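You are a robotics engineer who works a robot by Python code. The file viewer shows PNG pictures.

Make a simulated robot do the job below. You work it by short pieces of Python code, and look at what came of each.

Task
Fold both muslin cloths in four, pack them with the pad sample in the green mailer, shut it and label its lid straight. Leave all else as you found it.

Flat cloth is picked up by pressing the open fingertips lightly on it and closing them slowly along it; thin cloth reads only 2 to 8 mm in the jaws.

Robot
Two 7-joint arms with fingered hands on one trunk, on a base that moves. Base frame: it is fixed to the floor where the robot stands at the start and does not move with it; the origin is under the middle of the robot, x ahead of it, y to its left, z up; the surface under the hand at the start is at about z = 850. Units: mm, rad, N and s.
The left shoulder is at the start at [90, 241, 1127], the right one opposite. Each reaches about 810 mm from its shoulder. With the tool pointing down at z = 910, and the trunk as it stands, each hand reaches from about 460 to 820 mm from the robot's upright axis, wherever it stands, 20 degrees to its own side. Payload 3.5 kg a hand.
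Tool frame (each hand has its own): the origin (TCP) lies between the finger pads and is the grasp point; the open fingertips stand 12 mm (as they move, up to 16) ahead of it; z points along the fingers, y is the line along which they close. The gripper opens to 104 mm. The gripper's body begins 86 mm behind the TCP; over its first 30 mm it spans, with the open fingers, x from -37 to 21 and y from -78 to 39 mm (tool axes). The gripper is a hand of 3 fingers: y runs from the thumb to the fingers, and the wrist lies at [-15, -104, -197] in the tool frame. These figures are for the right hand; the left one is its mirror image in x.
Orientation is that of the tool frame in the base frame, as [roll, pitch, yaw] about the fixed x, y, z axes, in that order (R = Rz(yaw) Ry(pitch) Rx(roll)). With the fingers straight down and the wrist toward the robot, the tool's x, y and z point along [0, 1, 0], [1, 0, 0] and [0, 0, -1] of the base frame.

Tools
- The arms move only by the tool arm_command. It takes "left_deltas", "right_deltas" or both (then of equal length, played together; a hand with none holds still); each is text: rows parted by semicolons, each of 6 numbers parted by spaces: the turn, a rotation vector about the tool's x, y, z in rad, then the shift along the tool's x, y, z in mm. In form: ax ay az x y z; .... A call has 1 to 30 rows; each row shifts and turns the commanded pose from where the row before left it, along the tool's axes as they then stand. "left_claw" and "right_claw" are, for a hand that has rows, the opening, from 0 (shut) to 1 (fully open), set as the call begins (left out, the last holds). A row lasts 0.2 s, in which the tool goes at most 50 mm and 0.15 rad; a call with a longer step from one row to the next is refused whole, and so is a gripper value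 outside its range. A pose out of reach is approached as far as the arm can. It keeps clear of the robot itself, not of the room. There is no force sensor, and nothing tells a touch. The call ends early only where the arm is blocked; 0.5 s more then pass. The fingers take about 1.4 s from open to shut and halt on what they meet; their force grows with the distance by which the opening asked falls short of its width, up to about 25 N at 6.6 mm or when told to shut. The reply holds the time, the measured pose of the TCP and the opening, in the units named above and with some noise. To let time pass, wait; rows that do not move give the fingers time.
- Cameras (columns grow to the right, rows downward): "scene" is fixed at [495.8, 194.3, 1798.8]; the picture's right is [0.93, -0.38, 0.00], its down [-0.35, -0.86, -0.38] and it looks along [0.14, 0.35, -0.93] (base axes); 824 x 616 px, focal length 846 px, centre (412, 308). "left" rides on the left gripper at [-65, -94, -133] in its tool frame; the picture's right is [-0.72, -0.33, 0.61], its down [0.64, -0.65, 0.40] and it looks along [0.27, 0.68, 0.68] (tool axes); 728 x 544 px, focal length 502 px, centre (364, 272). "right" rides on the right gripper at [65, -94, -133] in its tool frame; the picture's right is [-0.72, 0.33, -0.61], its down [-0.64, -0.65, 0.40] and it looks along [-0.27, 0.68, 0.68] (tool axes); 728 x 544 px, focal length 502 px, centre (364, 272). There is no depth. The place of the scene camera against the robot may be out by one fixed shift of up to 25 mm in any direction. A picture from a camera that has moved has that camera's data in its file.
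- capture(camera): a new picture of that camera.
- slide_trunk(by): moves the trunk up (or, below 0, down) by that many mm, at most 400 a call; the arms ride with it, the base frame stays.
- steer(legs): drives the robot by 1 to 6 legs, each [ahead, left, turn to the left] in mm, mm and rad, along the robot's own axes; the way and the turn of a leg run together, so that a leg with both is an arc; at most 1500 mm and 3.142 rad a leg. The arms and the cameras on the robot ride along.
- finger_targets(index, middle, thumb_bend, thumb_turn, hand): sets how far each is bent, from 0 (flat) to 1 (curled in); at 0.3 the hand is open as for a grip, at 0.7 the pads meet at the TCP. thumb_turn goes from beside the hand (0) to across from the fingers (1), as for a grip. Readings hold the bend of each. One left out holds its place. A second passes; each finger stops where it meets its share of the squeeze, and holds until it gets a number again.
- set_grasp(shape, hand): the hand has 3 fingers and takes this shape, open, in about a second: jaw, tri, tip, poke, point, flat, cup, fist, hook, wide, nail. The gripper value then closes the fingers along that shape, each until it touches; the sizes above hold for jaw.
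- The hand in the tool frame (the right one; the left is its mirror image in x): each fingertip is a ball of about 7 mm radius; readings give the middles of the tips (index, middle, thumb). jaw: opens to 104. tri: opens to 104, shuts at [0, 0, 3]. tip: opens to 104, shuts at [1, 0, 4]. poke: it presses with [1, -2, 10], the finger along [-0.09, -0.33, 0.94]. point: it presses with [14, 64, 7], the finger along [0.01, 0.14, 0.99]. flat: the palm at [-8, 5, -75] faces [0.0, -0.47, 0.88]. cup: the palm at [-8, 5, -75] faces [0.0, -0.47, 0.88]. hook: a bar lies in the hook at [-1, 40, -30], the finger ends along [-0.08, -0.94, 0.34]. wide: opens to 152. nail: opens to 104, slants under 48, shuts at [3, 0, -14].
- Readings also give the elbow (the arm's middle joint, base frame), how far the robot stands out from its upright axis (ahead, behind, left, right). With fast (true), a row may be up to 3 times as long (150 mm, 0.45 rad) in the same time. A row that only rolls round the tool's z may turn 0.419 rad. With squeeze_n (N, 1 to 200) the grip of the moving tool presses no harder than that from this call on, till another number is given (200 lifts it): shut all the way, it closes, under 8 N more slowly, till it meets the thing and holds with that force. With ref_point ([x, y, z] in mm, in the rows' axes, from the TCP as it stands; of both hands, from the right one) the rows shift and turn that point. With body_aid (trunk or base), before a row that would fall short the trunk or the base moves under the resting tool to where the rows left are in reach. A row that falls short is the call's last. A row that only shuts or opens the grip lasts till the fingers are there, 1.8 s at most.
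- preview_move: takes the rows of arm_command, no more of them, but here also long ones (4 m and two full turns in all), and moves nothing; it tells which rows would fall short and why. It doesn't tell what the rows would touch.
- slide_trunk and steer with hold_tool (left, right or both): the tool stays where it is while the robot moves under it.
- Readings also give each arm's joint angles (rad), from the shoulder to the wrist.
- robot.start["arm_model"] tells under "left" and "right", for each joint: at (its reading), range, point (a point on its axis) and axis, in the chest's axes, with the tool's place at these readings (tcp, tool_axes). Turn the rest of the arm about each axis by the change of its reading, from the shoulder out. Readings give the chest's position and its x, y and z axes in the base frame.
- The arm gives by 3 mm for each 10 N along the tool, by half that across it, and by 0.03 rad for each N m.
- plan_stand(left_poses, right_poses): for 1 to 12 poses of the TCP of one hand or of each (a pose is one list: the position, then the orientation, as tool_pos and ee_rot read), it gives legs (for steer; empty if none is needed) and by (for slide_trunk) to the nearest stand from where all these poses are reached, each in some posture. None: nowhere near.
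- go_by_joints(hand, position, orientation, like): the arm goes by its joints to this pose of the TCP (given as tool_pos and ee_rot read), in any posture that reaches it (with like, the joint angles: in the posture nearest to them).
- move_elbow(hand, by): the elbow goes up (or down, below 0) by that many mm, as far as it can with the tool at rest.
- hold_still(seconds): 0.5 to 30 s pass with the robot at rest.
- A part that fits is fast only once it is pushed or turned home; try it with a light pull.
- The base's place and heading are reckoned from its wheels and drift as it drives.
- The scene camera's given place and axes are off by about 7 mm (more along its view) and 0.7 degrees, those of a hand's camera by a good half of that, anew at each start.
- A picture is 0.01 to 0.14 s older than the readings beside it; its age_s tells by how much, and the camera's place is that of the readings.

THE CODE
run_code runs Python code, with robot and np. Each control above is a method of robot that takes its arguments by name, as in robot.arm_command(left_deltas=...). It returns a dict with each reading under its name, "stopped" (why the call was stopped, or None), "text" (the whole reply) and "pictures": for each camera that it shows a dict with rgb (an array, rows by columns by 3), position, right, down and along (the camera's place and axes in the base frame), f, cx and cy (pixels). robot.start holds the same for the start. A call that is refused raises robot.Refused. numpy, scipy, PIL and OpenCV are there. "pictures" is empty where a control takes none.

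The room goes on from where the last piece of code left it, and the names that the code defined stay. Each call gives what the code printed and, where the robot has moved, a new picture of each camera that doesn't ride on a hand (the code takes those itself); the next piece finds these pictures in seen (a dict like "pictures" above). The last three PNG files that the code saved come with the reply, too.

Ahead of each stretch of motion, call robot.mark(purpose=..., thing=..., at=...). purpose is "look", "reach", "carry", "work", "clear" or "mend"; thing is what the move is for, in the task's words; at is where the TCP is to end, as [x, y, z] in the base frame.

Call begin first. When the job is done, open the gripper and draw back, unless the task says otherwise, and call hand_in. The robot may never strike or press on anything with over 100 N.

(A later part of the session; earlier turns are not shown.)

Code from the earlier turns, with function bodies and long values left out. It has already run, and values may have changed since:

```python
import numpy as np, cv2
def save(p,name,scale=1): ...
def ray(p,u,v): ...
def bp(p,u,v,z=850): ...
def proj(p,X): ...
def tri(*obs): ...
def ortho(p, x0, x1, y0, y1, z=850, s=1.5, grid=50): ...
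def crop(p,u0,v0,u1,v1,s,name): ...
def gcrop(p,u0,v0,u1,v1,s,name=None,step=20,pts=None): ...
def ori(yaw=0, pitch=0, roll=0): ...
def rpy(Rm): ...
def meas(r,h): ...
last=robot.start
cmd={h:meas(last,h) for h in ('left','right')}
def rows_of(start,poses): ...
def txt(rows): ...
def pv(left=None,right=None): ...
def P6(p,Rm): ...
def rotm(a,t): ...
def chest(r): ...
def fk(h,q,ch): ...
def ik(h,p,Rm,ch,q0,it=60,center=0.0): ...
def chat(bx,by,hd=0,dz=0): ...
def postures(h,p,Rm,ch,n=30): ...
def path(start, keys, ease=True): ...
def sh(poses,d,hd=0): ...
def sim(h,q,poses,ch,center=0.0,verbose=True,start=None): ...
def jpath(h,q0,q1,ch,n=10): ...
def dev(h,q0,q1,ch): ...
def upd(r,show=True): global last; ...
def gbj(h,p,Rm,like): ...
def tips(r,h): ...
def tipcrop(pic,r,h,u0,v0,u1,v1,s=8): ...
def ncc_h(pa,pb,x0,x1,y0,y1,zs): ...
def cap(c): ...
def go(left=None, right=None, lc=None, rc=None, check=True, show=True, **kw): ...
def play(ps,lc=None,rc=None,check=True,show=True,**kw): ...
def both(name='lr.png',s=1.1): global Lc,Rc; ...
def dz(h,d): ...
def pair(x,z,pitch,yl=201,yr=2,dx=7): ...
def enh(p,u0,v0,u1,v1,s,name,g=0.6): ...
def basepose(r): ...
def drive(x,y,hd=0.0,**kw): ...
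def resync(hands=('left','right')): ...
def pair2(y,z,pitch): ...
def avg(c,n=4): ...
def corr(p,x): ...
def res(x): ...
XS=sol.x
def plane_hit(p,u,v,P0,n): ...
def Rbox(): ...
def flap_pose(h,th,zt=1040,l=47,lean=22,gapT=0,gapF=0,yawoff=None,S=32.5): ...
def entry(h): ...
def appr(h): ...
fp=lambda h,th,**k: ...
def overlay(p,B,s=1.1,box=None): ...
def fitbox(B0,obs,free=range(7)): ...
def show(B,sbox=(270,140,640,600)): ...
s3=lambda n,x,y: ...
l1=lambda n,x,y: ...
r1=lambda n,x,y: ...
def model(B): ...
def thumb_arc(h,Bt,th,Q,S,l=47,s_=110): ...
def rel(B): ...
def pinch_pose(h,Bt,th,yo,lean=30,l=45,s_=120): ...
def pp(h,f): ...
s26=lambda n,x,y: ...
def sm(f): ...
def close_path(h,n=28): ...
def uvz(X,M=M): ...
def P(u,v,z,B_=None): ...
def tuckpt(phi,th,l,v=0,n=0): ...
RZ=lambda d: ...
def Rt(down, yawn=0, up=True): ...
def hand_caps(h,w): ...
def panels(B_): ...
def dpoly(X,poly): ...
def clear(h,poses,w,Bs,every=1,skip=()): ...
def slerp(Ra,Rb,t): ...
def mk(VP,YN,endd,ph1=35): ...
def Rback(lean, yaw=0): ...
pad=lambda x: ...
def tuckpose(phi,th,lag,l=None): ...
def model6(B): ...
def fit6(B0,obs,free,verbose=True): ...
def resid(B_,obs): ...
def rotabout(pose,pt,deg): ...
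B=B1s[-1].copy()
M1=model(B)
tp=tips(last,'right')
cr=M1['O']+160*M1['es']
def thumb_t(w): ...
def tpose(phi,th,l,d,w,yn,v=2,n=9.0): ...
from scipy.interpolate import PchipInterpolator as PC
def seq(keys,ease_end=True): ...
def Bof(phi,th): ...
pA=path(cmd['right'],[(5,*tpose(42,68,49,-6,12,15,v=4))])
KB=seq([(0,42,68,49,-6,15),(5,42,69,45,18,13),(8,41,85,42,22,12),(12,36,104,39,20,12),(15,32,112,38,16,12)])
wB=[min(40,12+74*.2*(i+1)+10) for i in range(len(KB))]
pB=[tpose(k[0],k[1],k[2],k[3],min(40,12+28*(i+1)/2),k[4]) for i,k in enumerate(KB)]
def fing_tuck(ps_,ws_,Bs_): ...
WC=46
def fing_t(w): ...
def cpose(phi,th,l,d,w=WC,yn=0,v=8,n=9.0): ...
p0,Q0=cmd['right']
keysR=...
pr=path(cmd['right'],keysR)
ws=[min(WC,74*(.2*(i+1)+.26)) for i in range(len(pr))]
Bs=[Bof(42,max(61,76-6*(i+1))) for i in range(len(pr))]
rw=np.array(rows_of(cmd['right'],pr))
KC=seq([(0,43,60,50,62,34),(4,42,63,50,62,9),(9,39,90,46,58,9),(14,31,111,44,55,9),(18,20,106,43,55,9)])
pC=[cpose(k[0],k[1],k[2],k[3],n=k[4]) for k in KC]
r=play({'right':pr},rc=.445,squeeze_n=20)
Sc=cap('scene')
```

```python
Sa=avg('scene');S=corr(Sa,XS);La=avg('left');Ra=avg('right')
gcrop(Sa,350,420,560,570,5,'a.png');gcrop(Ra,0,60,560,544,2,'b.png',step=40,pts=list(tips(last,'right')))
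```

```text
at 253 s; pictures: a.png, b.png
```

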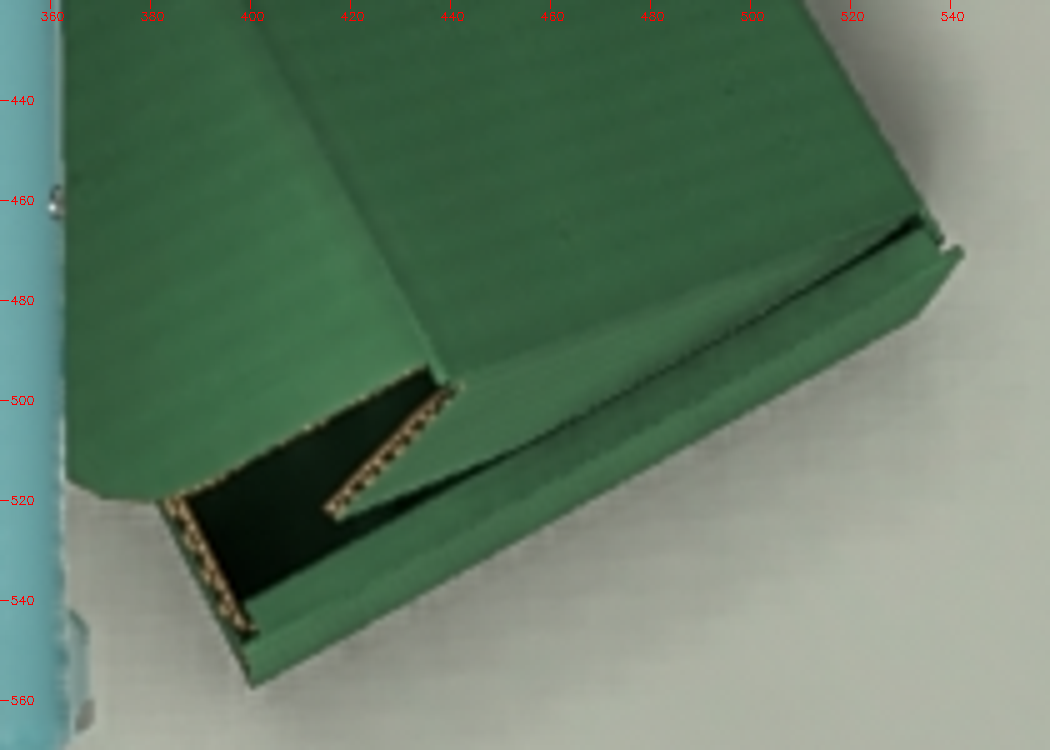

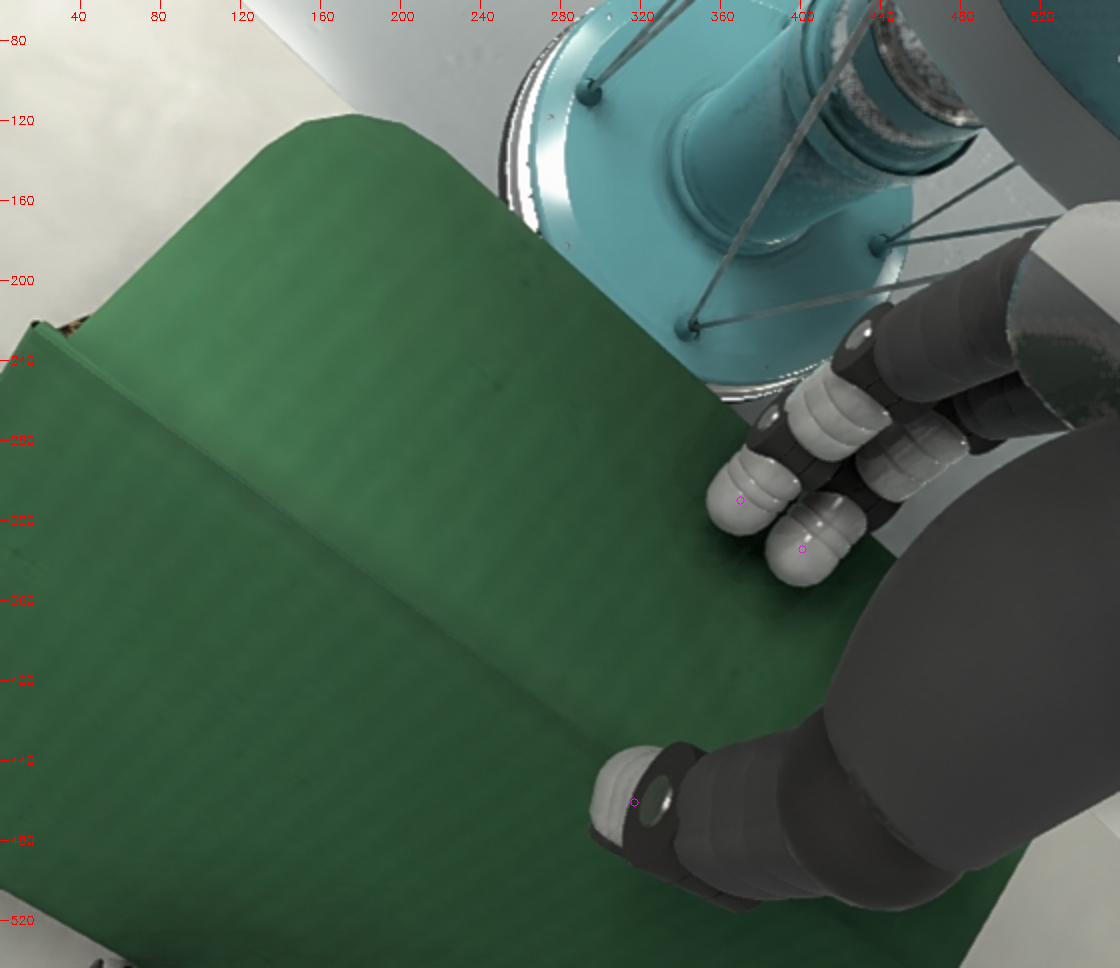

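```python
obsS=[(S,'BRt',542.5,470.5),(S,'BRb',533,483.5),(S,'FRb',400.5,557.5),(S,'lidR',438.5,497),(S,'t0R',435.5,493.5),(S,'hR',534,462.5),(S,'tipR',416,523),(S,('t0R','t1R'),384,519)]
obsR=[(Ra,'lidR',20,222),(Ra,'t0R',33,228),(Ra,('t2L','t2R'),230,141),(Ra,('t2L','t2R'),368,265),(Ra,('t2L','t2R'),448,338),(Ra,('t0R','t1R'),125,140),(Ra,('t0L','t0R'),290,430),(Ra,('hL','hR'),2,504),(Ra,('hL','hR'),68,543),(Ra,('t0L','t1L'),500,508)]
obsL=[(La,('hL','hR'),284,107),(La,('hL','hR'),462,540)]
B0=np.r_[B,0,0]
b=fit6(B0,obsS,[0,1,2,3,6]);resid(b,obsS+obsR)
b2=fit6(b,obsR,[1,3,6]);resid(b2,obsR)
b3=fit6(B0,obsS+obsR+obsL,[0,1,2,3,6]);resid(b3,obsS+obsR+obsL)
for bb in (b,b2,b3):
    M1=model(bb[:8]);cr=M1['O']+160*M1['es'];print([(round((t-cr)@M1['dT'],1),round(np.cross(M1['dT'],t-cr)@M1['ev'],1)) for t in tips(last,'right')])
```

```text
B [670.4 430.1   5.8  42.4  90.   90.   16.9   0.    0.    0. ] rms 0.7
scene BRt 0.7 | scene BRb 1.5 | scene FRb 0.8 | scene lidR 0.9 | scene t0R 1.8 | scene hR 1.8 | scene tipR 1.4 | scene ('t0R', 't1R') 0.1 | right lidR 6.6 | right t0R 7.9 | right ('t2L', 't2R') -0.4 | right ('t2L', 't2R') -0.3 | right ('t2L', 't2R') -0.6 | right ('t0R', 't1R') 11.5 | right ('t0L', 't0R') 0.4 | right ('hL', 'hR') 6.0 | right ('hL', 'hR') 5.5 | right ('t0L', 't1L') -6.3 | 
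B [670.4 435.7   5.8  40.7  90.   90.   38.6   0.    0.    0. ] rms 2.28
right lidR 0.3 | right t0R 1.3 | right ('t2L', 't2R') 0.3 | right ('t2L', 't2R') 0.4 | right ('t2L', 't2R') 0.1 | right ('t0R', 't1R') 1.1 | right ('t0L', 't0R') -2.4 | right ('hL', 'hR') 6.6 | right ('hL', 'hR') 6.0 | right ('t0L', 't1L') -0.4 | 
B [668.8 432.    5.7  42.1  90.   90.   41.5   0.    0.    0. ] rms 2.01
scene BRt 3.2 | scene BRb 3.6 | scene FRb 3.5 | scene lidR 2.9 | scene t0R 1.8 | scene hR 2.2 | scene tipR 3.6 | scene ('t0R', 't1R') 1.4 | right lidR 3.8 | right t0R 5.0 | right ('t2L', 't2R') 0.4 | right ('t2L', 't2R') 0.6 | right ('t2L', 't2R') 0.4 | right ('t0R', 't1R') 4.8 | right ('t0L', 't0R') -1.5 | right ('hL', 'hR') 4.7 | right ('hL', 'hR') 4.1 | right ('t0L', 't1L') 0.5 | left ('hL', 'hR') 1.2 | left ('hL', 'hR') 1.0 | 
[(np.float64(56.5), np.float64(-6.0)), (np.float64(57.4), np.float64(-5.3)), (np.float64(20.7), np.float64(43.9))]
[(np.float64(51.7), np.float64(20.6)), (np.float64(52.2), np.float64(21.6)), (np.float64(-1.0), np.float64(52.2))]
[(np.float64(51.9), np.float64(18.8)), (np.float64(52.4), np.float64(19.8)), (np.float64(-1.5), np.float64(49.1))]
at 253 s; pictures: none, as the robot has not moved
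```

```python
B=np.array([671.3,431.5,5.8,42,90,90,40,0])
KC=seq([(0,42,40,52,62,20),(2,42,43,52,62,9),(6,41,68,49,61,8.5),(10,38,94,46,58,8.5),(14,31,113,43,55,8.5)])
pC=[cpose(k[0],k[1],k[2],k[3],n=k[4],v=6.5) for k in KC]
print(cmd['right'][0],pC[0][0])
clear('right',pC,WC,[Bof(k[0],k[1]) for k in KC],every=2)
robot.mark(purpose='work',thing='tuck flap of the mailer: push it in over the front wall',at=[round(float(x)) for x in pC[-1][0]])
r=play({'right':pC})
B[6]=113;B[3]=31
both('lr.png');Sc=cap('scene'); Sx=corr(Sc,XS);show(B,sbox=(200,200,580,600));print(r['right_fingertips'],r['left_fingertips'])
```

```text
[ 523.92  420.72 1069.37] [ 525.77  420.74 1064.95]
0 [-145.9    4.  1064.9] [(5, 'tuck', 'mid'), (36, 'lid', 'th'), (109, 'flapL', 'mid')]
2 [-146.6    4.  1053.4] [(-1, 'tuck', 'mid'), (24, 'lid', 'th'), (102, 'front', 'mid')]
4 [-145.4    4.  1039.7] [(-1, 'tuck', 'mid'), (12, 'lid', 'th'), (88, 'front', 'mid')]
6 [-142.1    4.  1026.9] [(-1, 'tuck', 'mid'), (4, 'lid', 'th'), (75, 'front', 'mid')]
8 [-137.7    4.  1014.6] [(-1, 'tuck', 'mid'), (2, 'lid', 'th'), (62, 'front', 'mid')]
10 [-133.3    4.  1002.5] [(-1, 'tuck', 'mid'), (2, 'lid', 'th'), (49, 'front', 'mid')]
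12 [-129.8    4.   988.7] [(-1, 'tuck', 'mid'), (3, 'lid', 'th'), (36, 'front', 'mid')]
13 [-129.1    4.   986.2] [(-1, 'tuck', 'mid'), (4, 'lid', 'th'), (34, 'front', 'mid')]
t 256.1 stopped None base [23.6, 429.0, 0.003] chest [94.6, 427.7, 1132.3]
left [679.4 476.2 919.2] err [ 1.1 -1.5  3.2] rot err [-0.4 -0.3  0.5] w 96.8 q [ 1.9   0.3  -1.9   1.05  2.21 -0.79 -0.97] elb [409.1, 733.4, 1156.2]
right [538.9 421.9 988.8] err [-3.6 -0.5  2.6] rot err [-0.3  0.9 -0.1] w 48.2 q [ 2.    0.13 -1.62  1.42  1.85 -1.61 -1.96] elb [408.3, 176.7, 1196.2]
[[5.9, 32.4, 3.6], [-10.6, 30.2, 3.4], [0.4, -31.2, 3.4]] [[-3.7, 53.7, 5.1], [10.6, 59.7, 4.2], [-0.9, -59.6, 2.0]]
at 257 s; pictures: scene, lr.png, a.png
```

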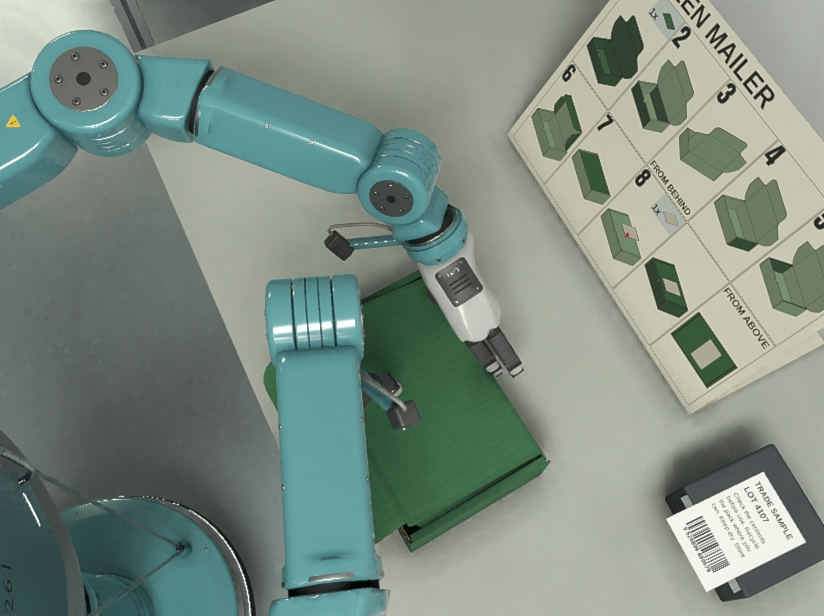

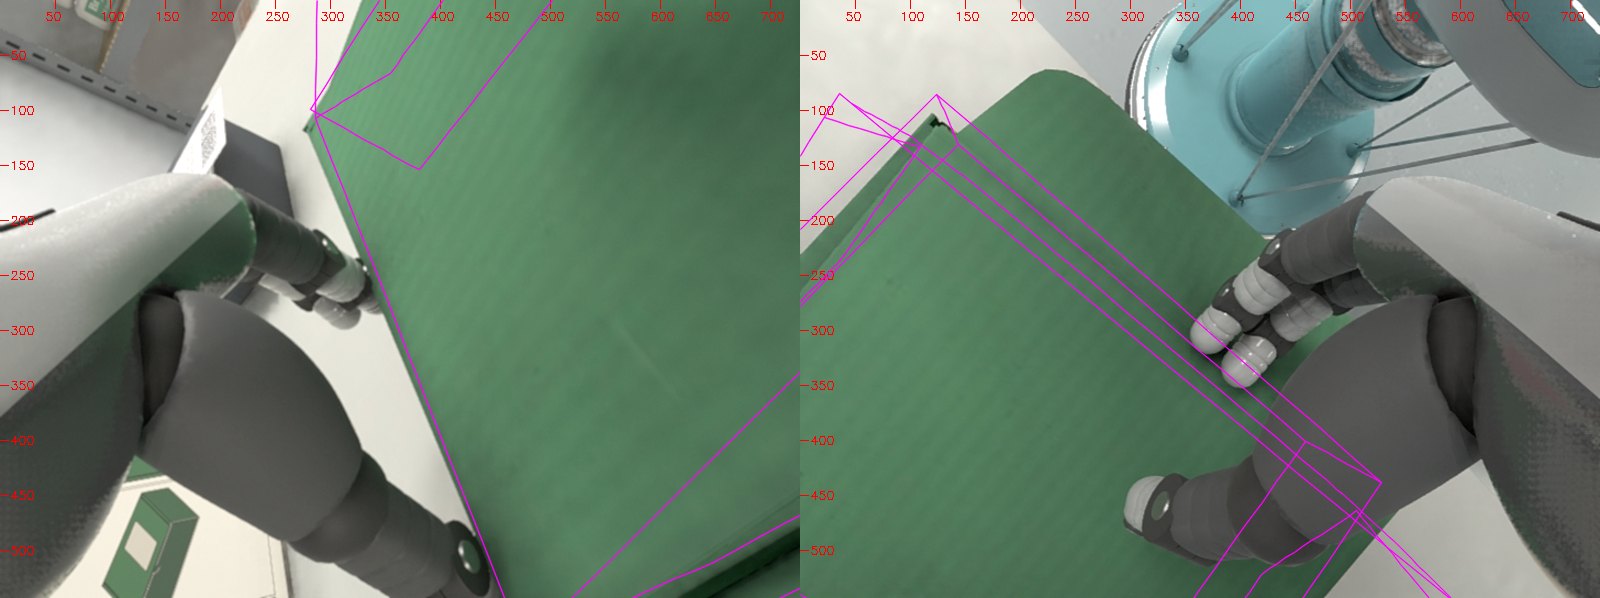

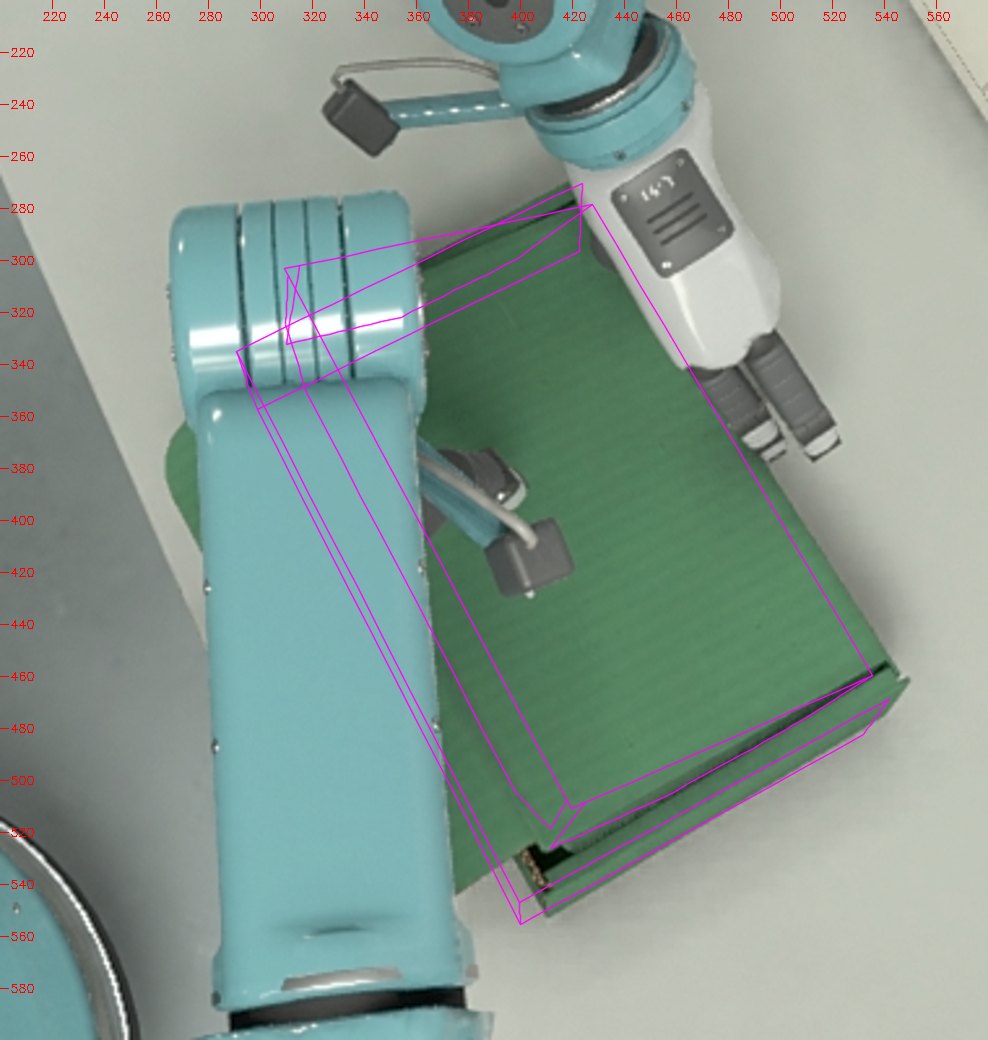

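```python
Sa=avg('scene');S=corr(Sa,XS);La=avg('left');Ra=avg('right')
gcrop(Sa,250,330,570,570,3.6,'a.png');gcrop(Ra,0,20,620,544,2,'b.png',step=40,pts=list(tips(last,'right')));gcrop(La,240,0,728,544,2,'c.png',step=40,pts=list(tips(last,'left')))
print([uvz(t,model(B)) for t in tips(last,'right')])
```

```text
[array([-157.5,   -2.1,  967.7]), array([-155.8,   14.4,  969. ]), array([-105. ,    3.4, 1003.5])]
at 264 s; pictures: a.png, b.png, c.png
```

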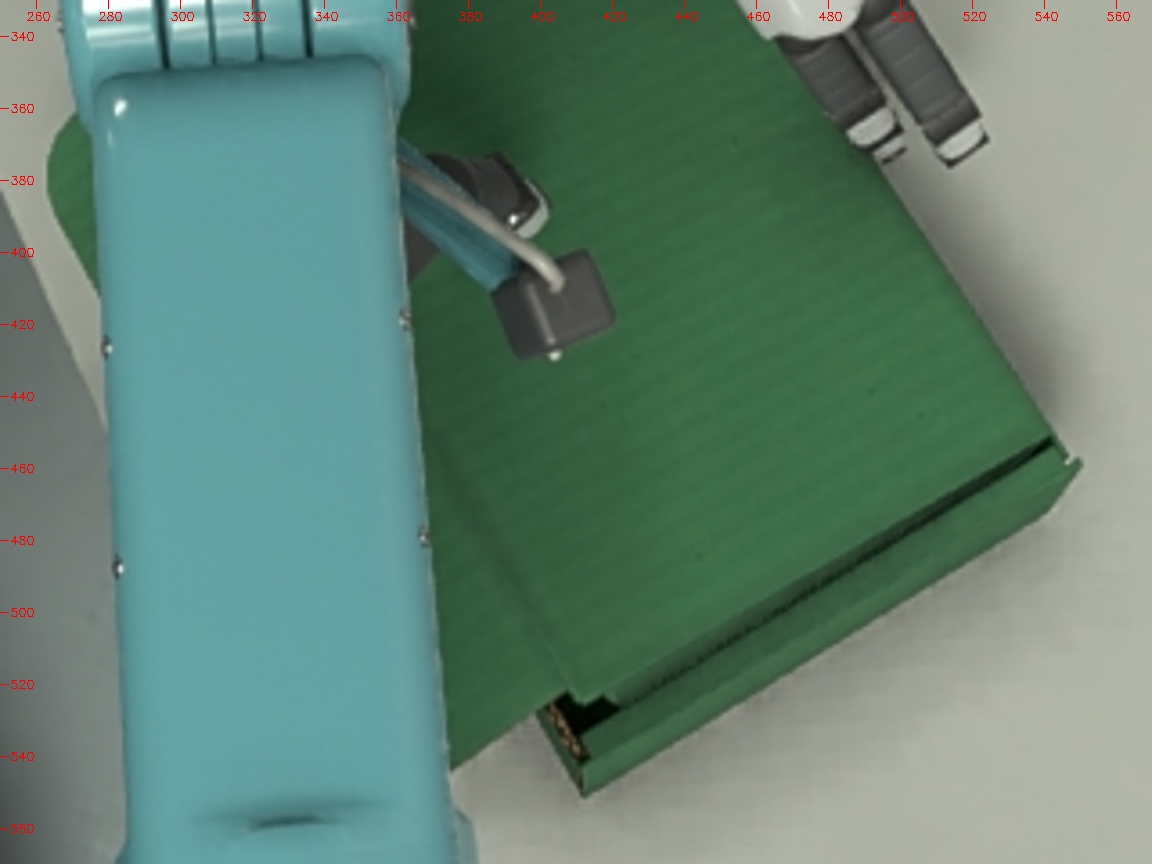

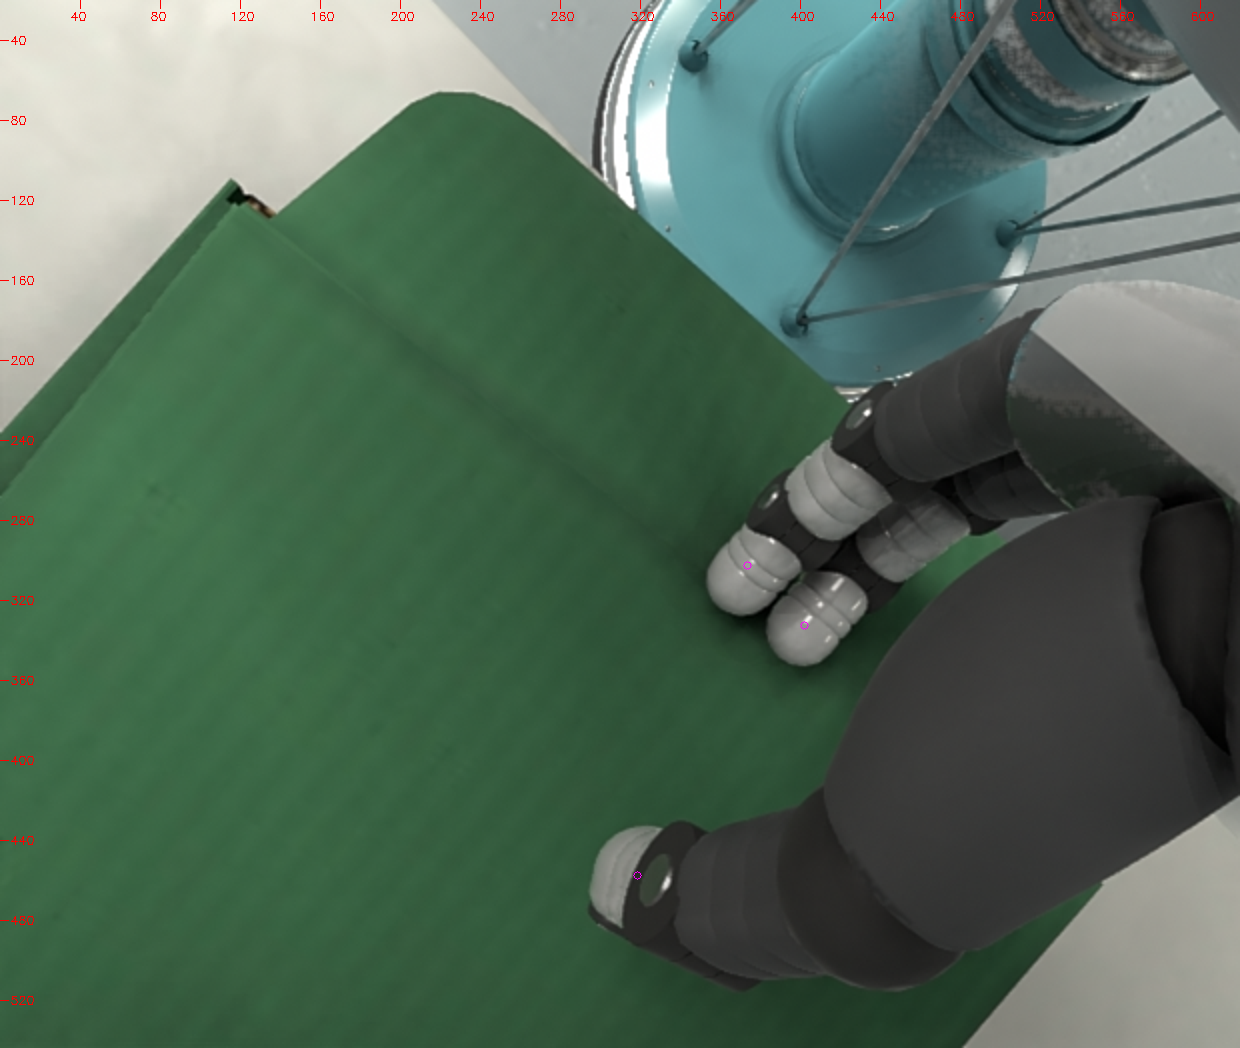

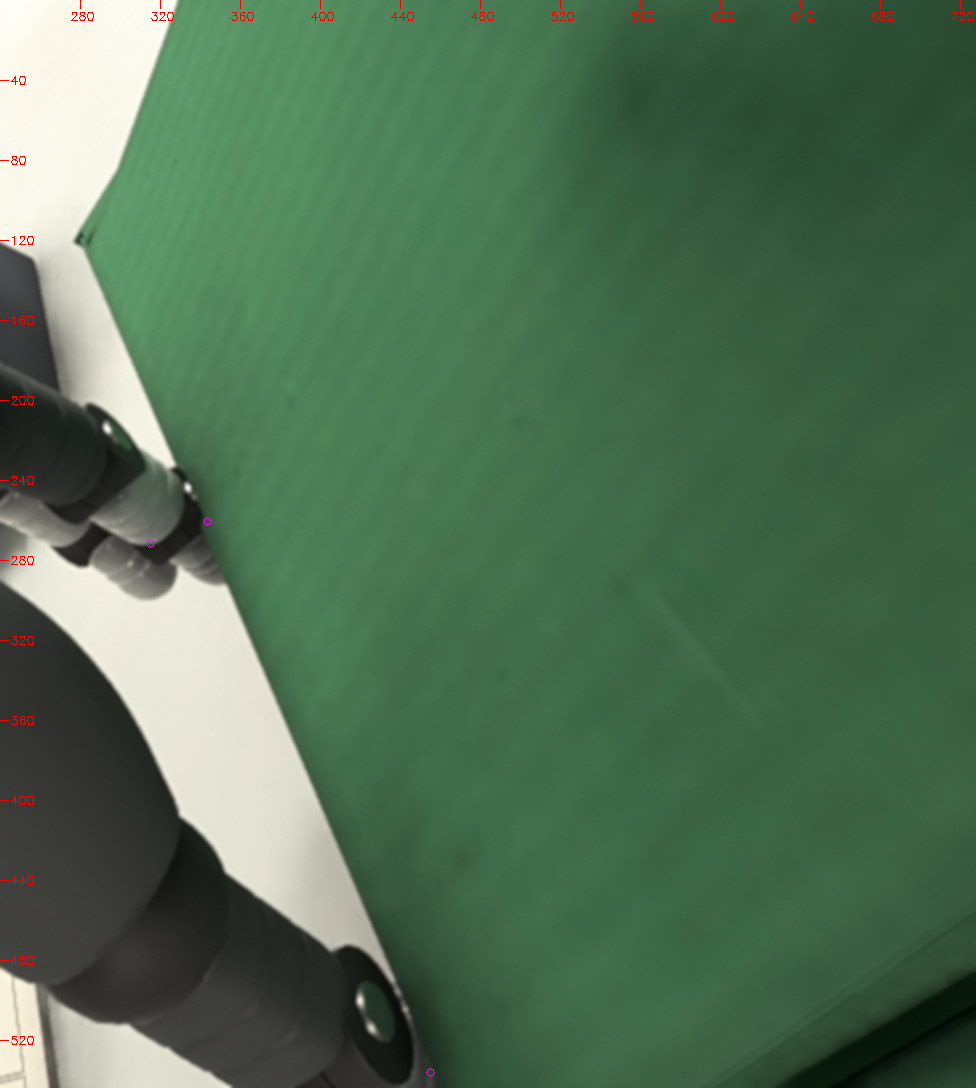

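```python
obsS=[(S,'BRt',550,458.5),(S,'BRb',541,472),(S,'FRb',412.5,551.5),(S,'lidR',411.5,525.5),(S,'t0R',407,522.5),(S,'hR',542,451),(S,('t0R','t1R'),376,543),(S,('t2L','t2R'),277,411)]
obsR=[(Ra,'FRt',116,109),(Ra,'lidR',116,124),(Ra,'t0R',135,130),(Ra,('t2L','t2R'),290,98),(Ra,('t2L','t2R'),423,219),(Ra,('t0R','t1R'),200,74),(Ra,('t0L','t0R'),330,290),(Ra,('hR','lidR'),2,266),(Ra,('hL','lidL'),483,542),(Ra,('hL','lidL'),550,463)]
obsL=[(La,('hL','hR'),284,121),(La,('hL','hR'),460,540),(La,('hR','lidR'),328,2),(La,('hR','lidR'),299,84)]
B0=np.r_[B,0,0];B0[3]=12;B0[6]=40
b=fit6(B0,obsS,[0,1,2,3,6]);resid(b,obsS+obsR+obsL)
b3=fit6(B0,obsS+obsR+obsL,[0,1,2,3,6]);resid(b3,obsS+obsR+obsL)
for bb in (b,b3):
    M1=model(bb[:8]);cr=M1['O']+160*M1['es'];print([(round((t-cr)@M1['dT'],1),round(np.cross(M1['dT'],t-cr)@M1['ev'],1)) for t in tips(last,'right')])
print(robot.capture(camera='left')['text'])
```

```text
B [679.5 437.3   7.6   7.8  90.   90.   35.7   0.    0.    0. ] rms 0.93
scene BRt 0.2 | scene BRb 2.2 | scene FRb 2.5 | scene lidR 0.8 | scene t0R 2.1 | scene hR 1.7 | scene ('t0R', 't1R') 1.6 | scene ('t2L', 't2R') -0.3 | right FRt 4.1 | right lidR 2.1 | right t0R 6.0 | right ('t2L', 't2R') 3.1 | right ('t2L', 't2R') 3.3 | right ('t0R', 't1R') 2.9 | right ('t0L', 't0R') 3.2 | right ('hR', 'lidR') 3.4 | right ('hL', 'lidL') 7.2 | right ('hL', 'lidL') 9.0 | left ('hL', 'hR') 3.1 | left ('hL', 'hR') 3.4 | left ('hR', 'lidR') -3.7 | left ('hR', 'lidR') -0.3 | 
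B [677.6 438.6   7.5  10.6  90.   90.   38.9   0.    0.    0. ] rms 1.77
scene BRt 2.4 | scene BRb 4.3 | scene FRb 5.0 | scene lidR 3.4 | scene t0R 2.4 | scene hR 1.7 | scene ('t0R', 't1R') -1.3 | scene ('t2L', 't2R') -0.4 | right FRt 1.5 | right lidR 1.5 | right t0R 4.9 | right ('t2L', 't2R') 0.3 | right ('t2L', 't2R') 0.7 | right ('t0R', 't1R') 2.8 | right ('t0L', 't0R') 1.9 | right ('hR', 'lidR') 2.8 | right ('hL', 'lidL') 2.3 | right ('hL', 'lidL') 2.4 | left ('hL', 'hR') 1.6 | left ('hL', 'hR') 2.2 | left ('hR', 'lidR') -1.6 | left ('hR', 'lidR') -0.1 | 
[(np.float64(-2.9), np.float64(22.2)), (np.float64(-5.5), np.float64(22.3)), (np.float64(-66.2), np.float64(29.2))]
[(np.float64(0.2), np.float64(15.2)), (np.float64(-2.5), np.float64(15.4)), (np.float64(-63.2), np.float64(21.8))]
taken
at 266 s; pictures: none, as the robot has not moved
```

```python
B=np.array([678,438,7.5,10.5,90,90,38,0.])
p0,Q0=cmd['right']
keysR=[(4,p0+[-3,0,35],Rt(50,4)),(9,P(-182,10,1070),Rt(30,12))]
pr=path(cmd['right'],keysR)
robot.mark(purpose='mend',thing='tuck flap of the mailer: let the lid up and come round to its edge',at=[round(float(x)) for x in pr[-1][0]])
r=play({'right':pr},rc=.33)
both('lr.png');Sc=cap('scene'); Sx=corr(Sc,XS);show(B,sbox=(200,200,580,600));print(r['right_fingertips'],r['left_fingertips'])
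```

```text
t 268.4 stopped None base [23.6, 429.0, 0.003] chest [92.4, 427.9, 1135.3]
left [678.  477.8 915.9] err [-0.3  0.1 -0.1] rot err [-0.1 -0.1 -0.1] w 98.2 q [ 1.88  0.3  -1.9   1.04  2.21 -0.8  -0.99] elb [408.9, 730.6, 1155.9]
right [ 496.1  423.3 1071.8] err [-0.2 -0.9  1.8] rot err [ 0.1 -0.2  0.1] w 32.7 q [ 2.14  0.38 -1.5   2.03  1.59 -1.42 -1.74] elb [379.5, 102.8, 1238.5]
[[5.6, 23.8, 4.1], [-11.6, 24.2, 4.5], [-1.3, -25.4, 3.2]] [[-6.2, 54.0, 3.8], [10.6, 59.7, 4.2], [-0.9, -59.6, 2.0]]
at 268 s; pictures: scene, lr.png, a.png
```

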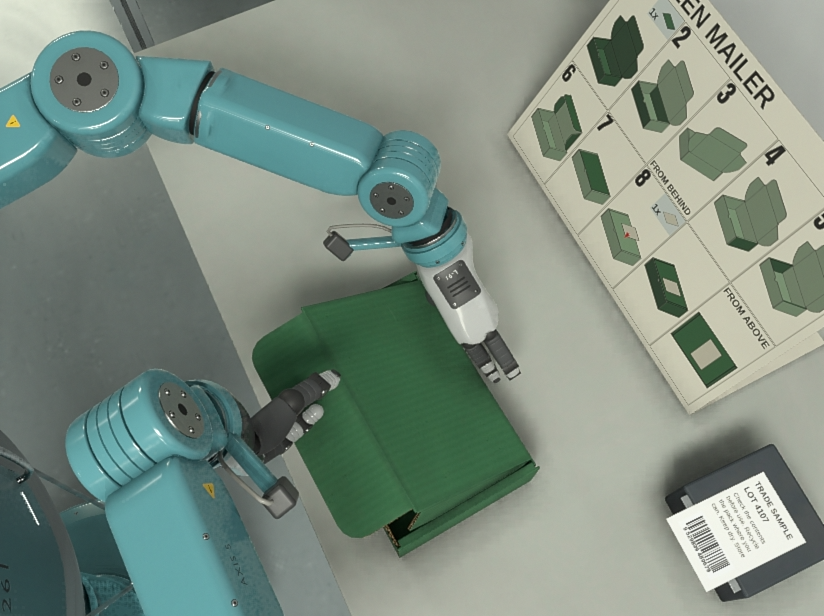

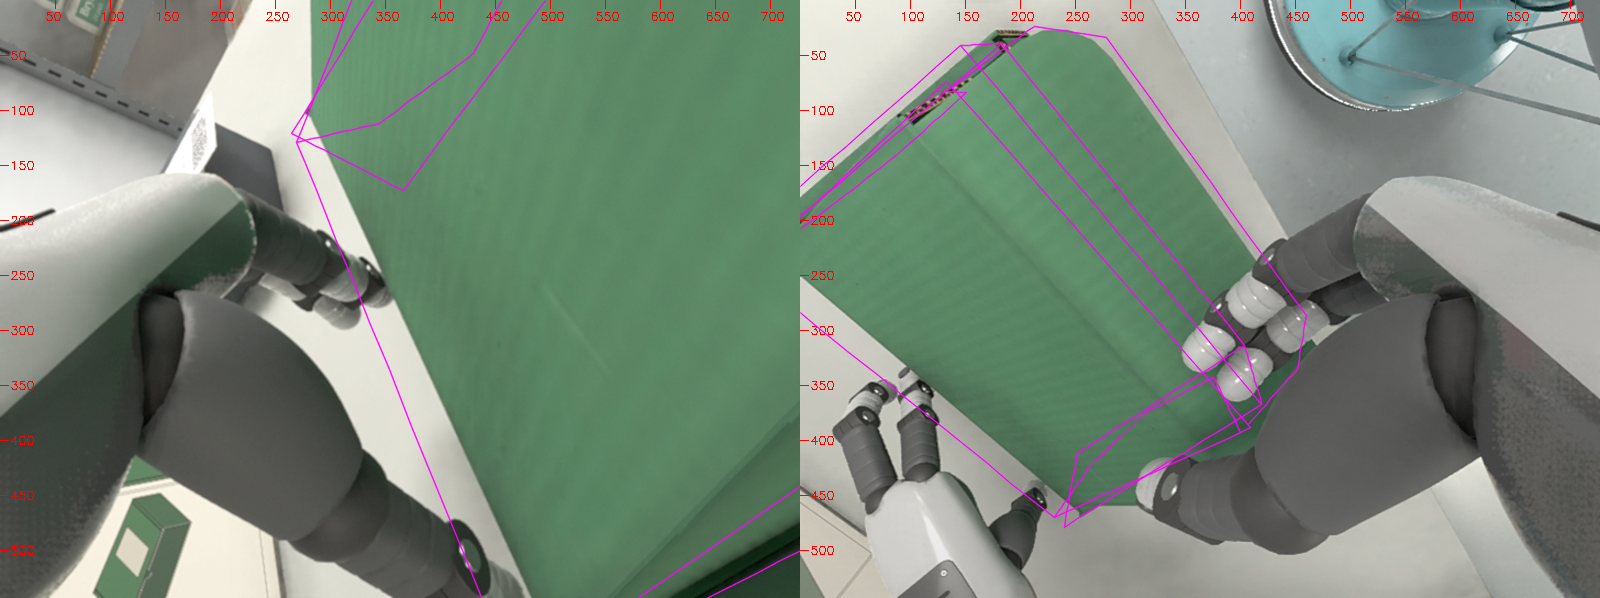

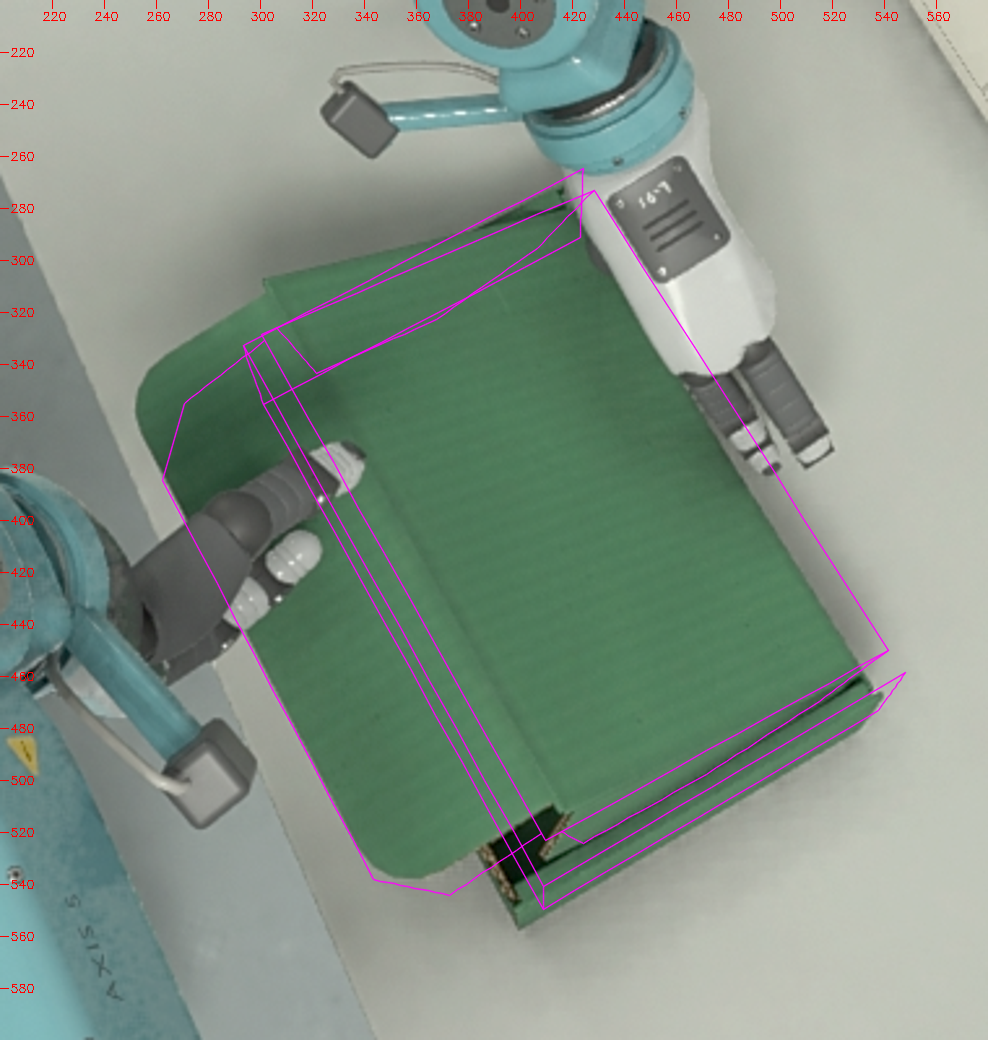

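```python
Sa=avg('scene');S=corr(Sa,XS);La=avg('left');Ra=avg('right')
g=lambda x,y:(200+x/2.6,200+y/2.6)
obsS=[(S,n,*g(x,y)) for n,x,y in [('BRt',883,696),('FRb',519,929),('lidL',263,279),('lidR',562,815),('t0R',555,805),('hR',864,675),('tipR',543,858),(('t2L','t2R'),142,432),(('t2L','t2R'),358,848)]]
l_=lambda n,x,y:(La,n,x/1.1,y/1.1);r_=lambda n,x,y:(Ra,n,(x-800)/1.1,y/1.1)
obsL=[l_(('hL','hR'),311,115),l_(('hL','hR'),530,596)]
obsR=[r_('lidR',898,116),r_('t0R',912,125),r_(('t2L','t2R'),1112,55),r_(('t2L','t2R'),1255,250),r_(('t0L','t0R'),1080,310),r_(('hL','hR'),802,277),r_(('hL','hR'),1078,503),r_('FRt',997,31)]
B0=np.r_[B,0,0];B0[3]=28
b=fit6(B0,obsS,[0,1,2,3,6]);resid(b,obsS+obsR+obsL)
b3=fit6(B0,obsS+obsR+obsL,[0,1,2,3,6]);resid(b3,obsS+obsR+obsL)
B=b3[:8].copy();print([uvz(t,model(B)) for t in tips(last,'left')])
Lc,Rc,Sx=La,Ra,S;show(B,sbox=(200,200,580,600))
```

```text
B [665.9 433.5   7.   30.2  90.   90.   45.4   0.    0.    0. ] rms 0.56
scene BRt 1.0 | scene FRb 1.1 | scene lidL 1.3 | scene lidR 0.2 | scene t0R 1.4 | scene hR 0.7 | scene tipR 1.5 | scene ('t2L', 't2R') 0.1 | scene ('t2L', 't2R') -0.1 | right lidR 7.1 | right t0R 8.9 | right ('t2L', 't2R') 2.2 | right ('t2L', 't2R') 3.8 | right ('t0L', 't0R') 0.9 | right ('hL', 'hR') 3.6 | right ('hL', 'hR') 7.6 | right FRt 7.1 | left ('hL', 'hR') 0.6 | left ('hL', 'hR') 0.5 | 
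B [664.3 435.8   7.1  30.2  90.   90.   45.7   0.    0.    0. ] rms 2.15
scene BRt 3.5 | scene FRb 3.4 | scene lidL 1.4 | scene lidR 2.5 | scene t0R 1.3 | scene hR 3.3 | scene tipR 3.2 | scene ('t2L', 't2R') -1.3 | scene ('t2L', 't2R') -1.3 | right lidR 5.0 | right t0R 6.6 | right ('t2L', 't2R') 1.0 | right ('t2L', 't2R') 2.4 | right ('t0L', 't0R') -0.5 | right ('hL', 'hR') 2.6 | right ('hL', 'hR') 6.4 | right FRt 4.8 | left ('hL', 'hR') -0.3 | left ('hL', 'hR') -0.7 | 
[array([ 14.8, -14.1, 911. ]), array([ 31.5, -19.4, 914.2]), array([ 16.8,  99.6, 913.6])]
at 268 s; pictures: lr.png, a.png
```

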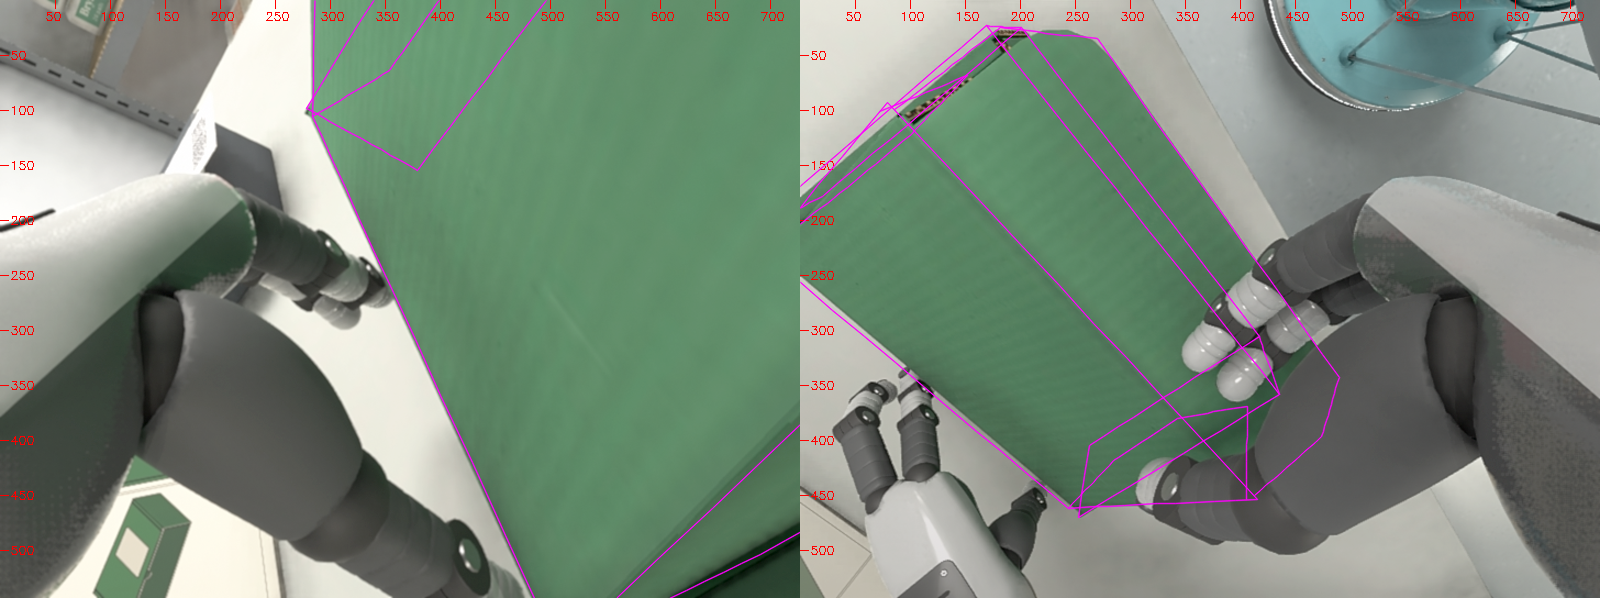

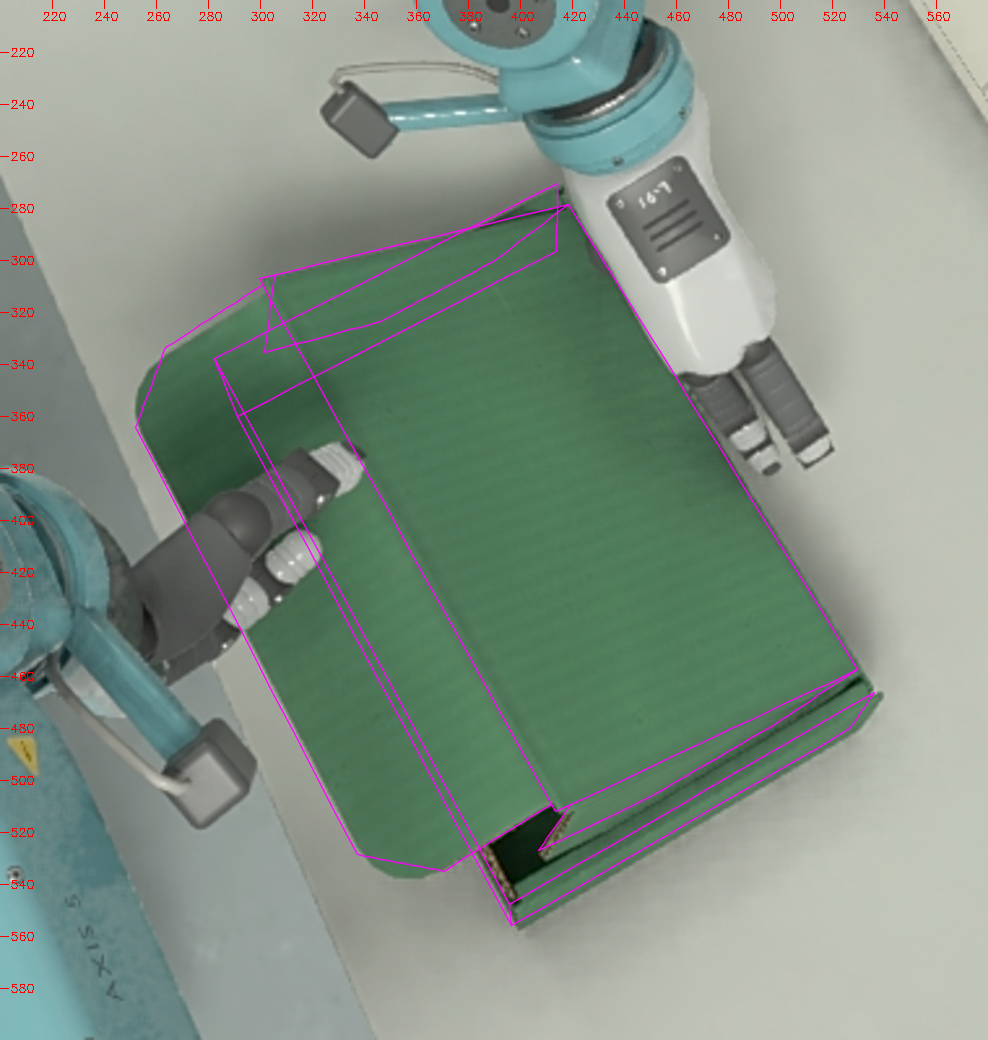

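```python
B=np.array([665,435.5,7.0,30.2,90,90,45.5,0.])
def mk2(VP,YN):
    keysR=[(4,P(-212,VP-4,1030),Rt(18,YN)),(8,P(-217,VP-6,990),Rt(2,YN)),(12,tuckpt(30.2,45.5,57,VP,1),Rt(-11,YN))]
    pr=path(cmd['right'],keysR)
    arc=[]
    for f in (.25,.5,.75,1):
        ph=30.2+15.8*f;th=45.5+39.5*f;Q=Rt(-11-21*f,YN);arc.append((tuckpt(ph,th,57,VP,0)+9*f*model(B)['eu'],Q))
    return pr,arc
for VP_,YN_ in [(0,16),(0,25),(15,25),(15,32),(-10,20)]:
    pr,arc=mk2(VP_,YN_);print(VP_,YN_,robot.preview_move(right_deltas=txt(rows_of(cmd['right'],pr+arc)))['text'].split('\n')[0])
clear('right',pr,34,B)
```

```text
0 16 right hand would fall short: row 6, 7, 8 (row 6: joint 4 at its end (1 is at the shoulder); short by 4.0 mm and 0.017 rad; another posture of the arm reaches the last pose; with body_aid the robot looks for a place from which the rows are in reach)
0 25 right hand would fall short: row 6, 7, 8, 9 (row 6: joint 4 at its end (1 is at the shoulder); short by 11.0 mm and 0.07 rad; another posture of the arm reaches the last pose; with body_aid the robot looks for a place from which the rows are in reach)
15 25 right hand would fall short: row 6, 7, 8, 9 (row 6: joint 4 at its end (1 is at the shoulder); short by 4.0 mm and 0.017 rad; another posture of the arm reaches the last pose; with body_aid the robot looks for a place from which the rows are in reach)
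15 32 right hand would fall short: row 6, 7, 8, 9 (row 6: joint 4 at its end (1 is at the shoulder); short by 5.0 mm and 0.035 rad; another posture of the arm reaches the last pose; with body_aid the robot looks for a place from which the rows are in reach)
-10 20 right hand would fall short: row 6, 7, 8, 9 (row 6: joint 4 at its end (1 is at the shoulder); short by 13.0 mm and 0.07 rad; another posture of the arm reaches the last pose; with body_aid the robot looks for a place from which the rows are in reach)
0 [-177.     4.9 1063.9] [(37, 'tuck', 'idx'), (49, 'lid', 'idx'), (108, 'front', 'idx')]
1 [-190.9   -2.8 1053.5] [(30, 'tuck', 'idx'), (54, 'lid', 'idx'), (100, 'front', 'idx')]
2 [-204.6  -10.2 1041.3] [(21, 'tuck', 'idx'), (62, 'lid', 'idx'), (93, 'front', 'idx')]
3 [-212.  -14. 1030.] [(11, 'tuck', 'idx'), (67, 'lid', 'idx'), (86, 'front', 'idx')]
4 [-214.   -14.8 1018.1] [(2, 'tuck', 'idx'), (67, 'lid', 'th'), (76, 'front', 'idx')]
5 [-215.6  -15.5 1005. ] [(2, 'tuck', 'idx'), (65, 'lid', 'th'), (66, 'front', 'idx')]
6 [-216.6  -15.9  994.4] [(10, 'tuck', 'idx'), (58, 'front', 'idx'), (65, 'lid', 'th')]
7 [-217.  -16.  990.] [(13, 'tuck', 'idx'), (54, 'front', 'idx'), (66, 'lid', 'th')]
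8 [-213.6  -15.1  990.2] [(12, 'tuck', 'idx'), (51, 'front', 'idx'), (65, 'lid', 'th')]
9 [-205.9  -13.1  990.7] [(11, 'tuck', 'mid'), (45, 'front', 'idx'), (59, 'lid', 'th')]
10 [-197.9  -11.1  991.1] [(13, 'tuck', 'mid'), (39, 'front', 'idx'), (53, 'lid', 'th')]
11 [-193.5  -10.   991.4] [(14, 'tuck', 'mid'), (36, 'front', 'idx'), (49, 'lid', 'th')]
at 268 s; pictures: scene
```

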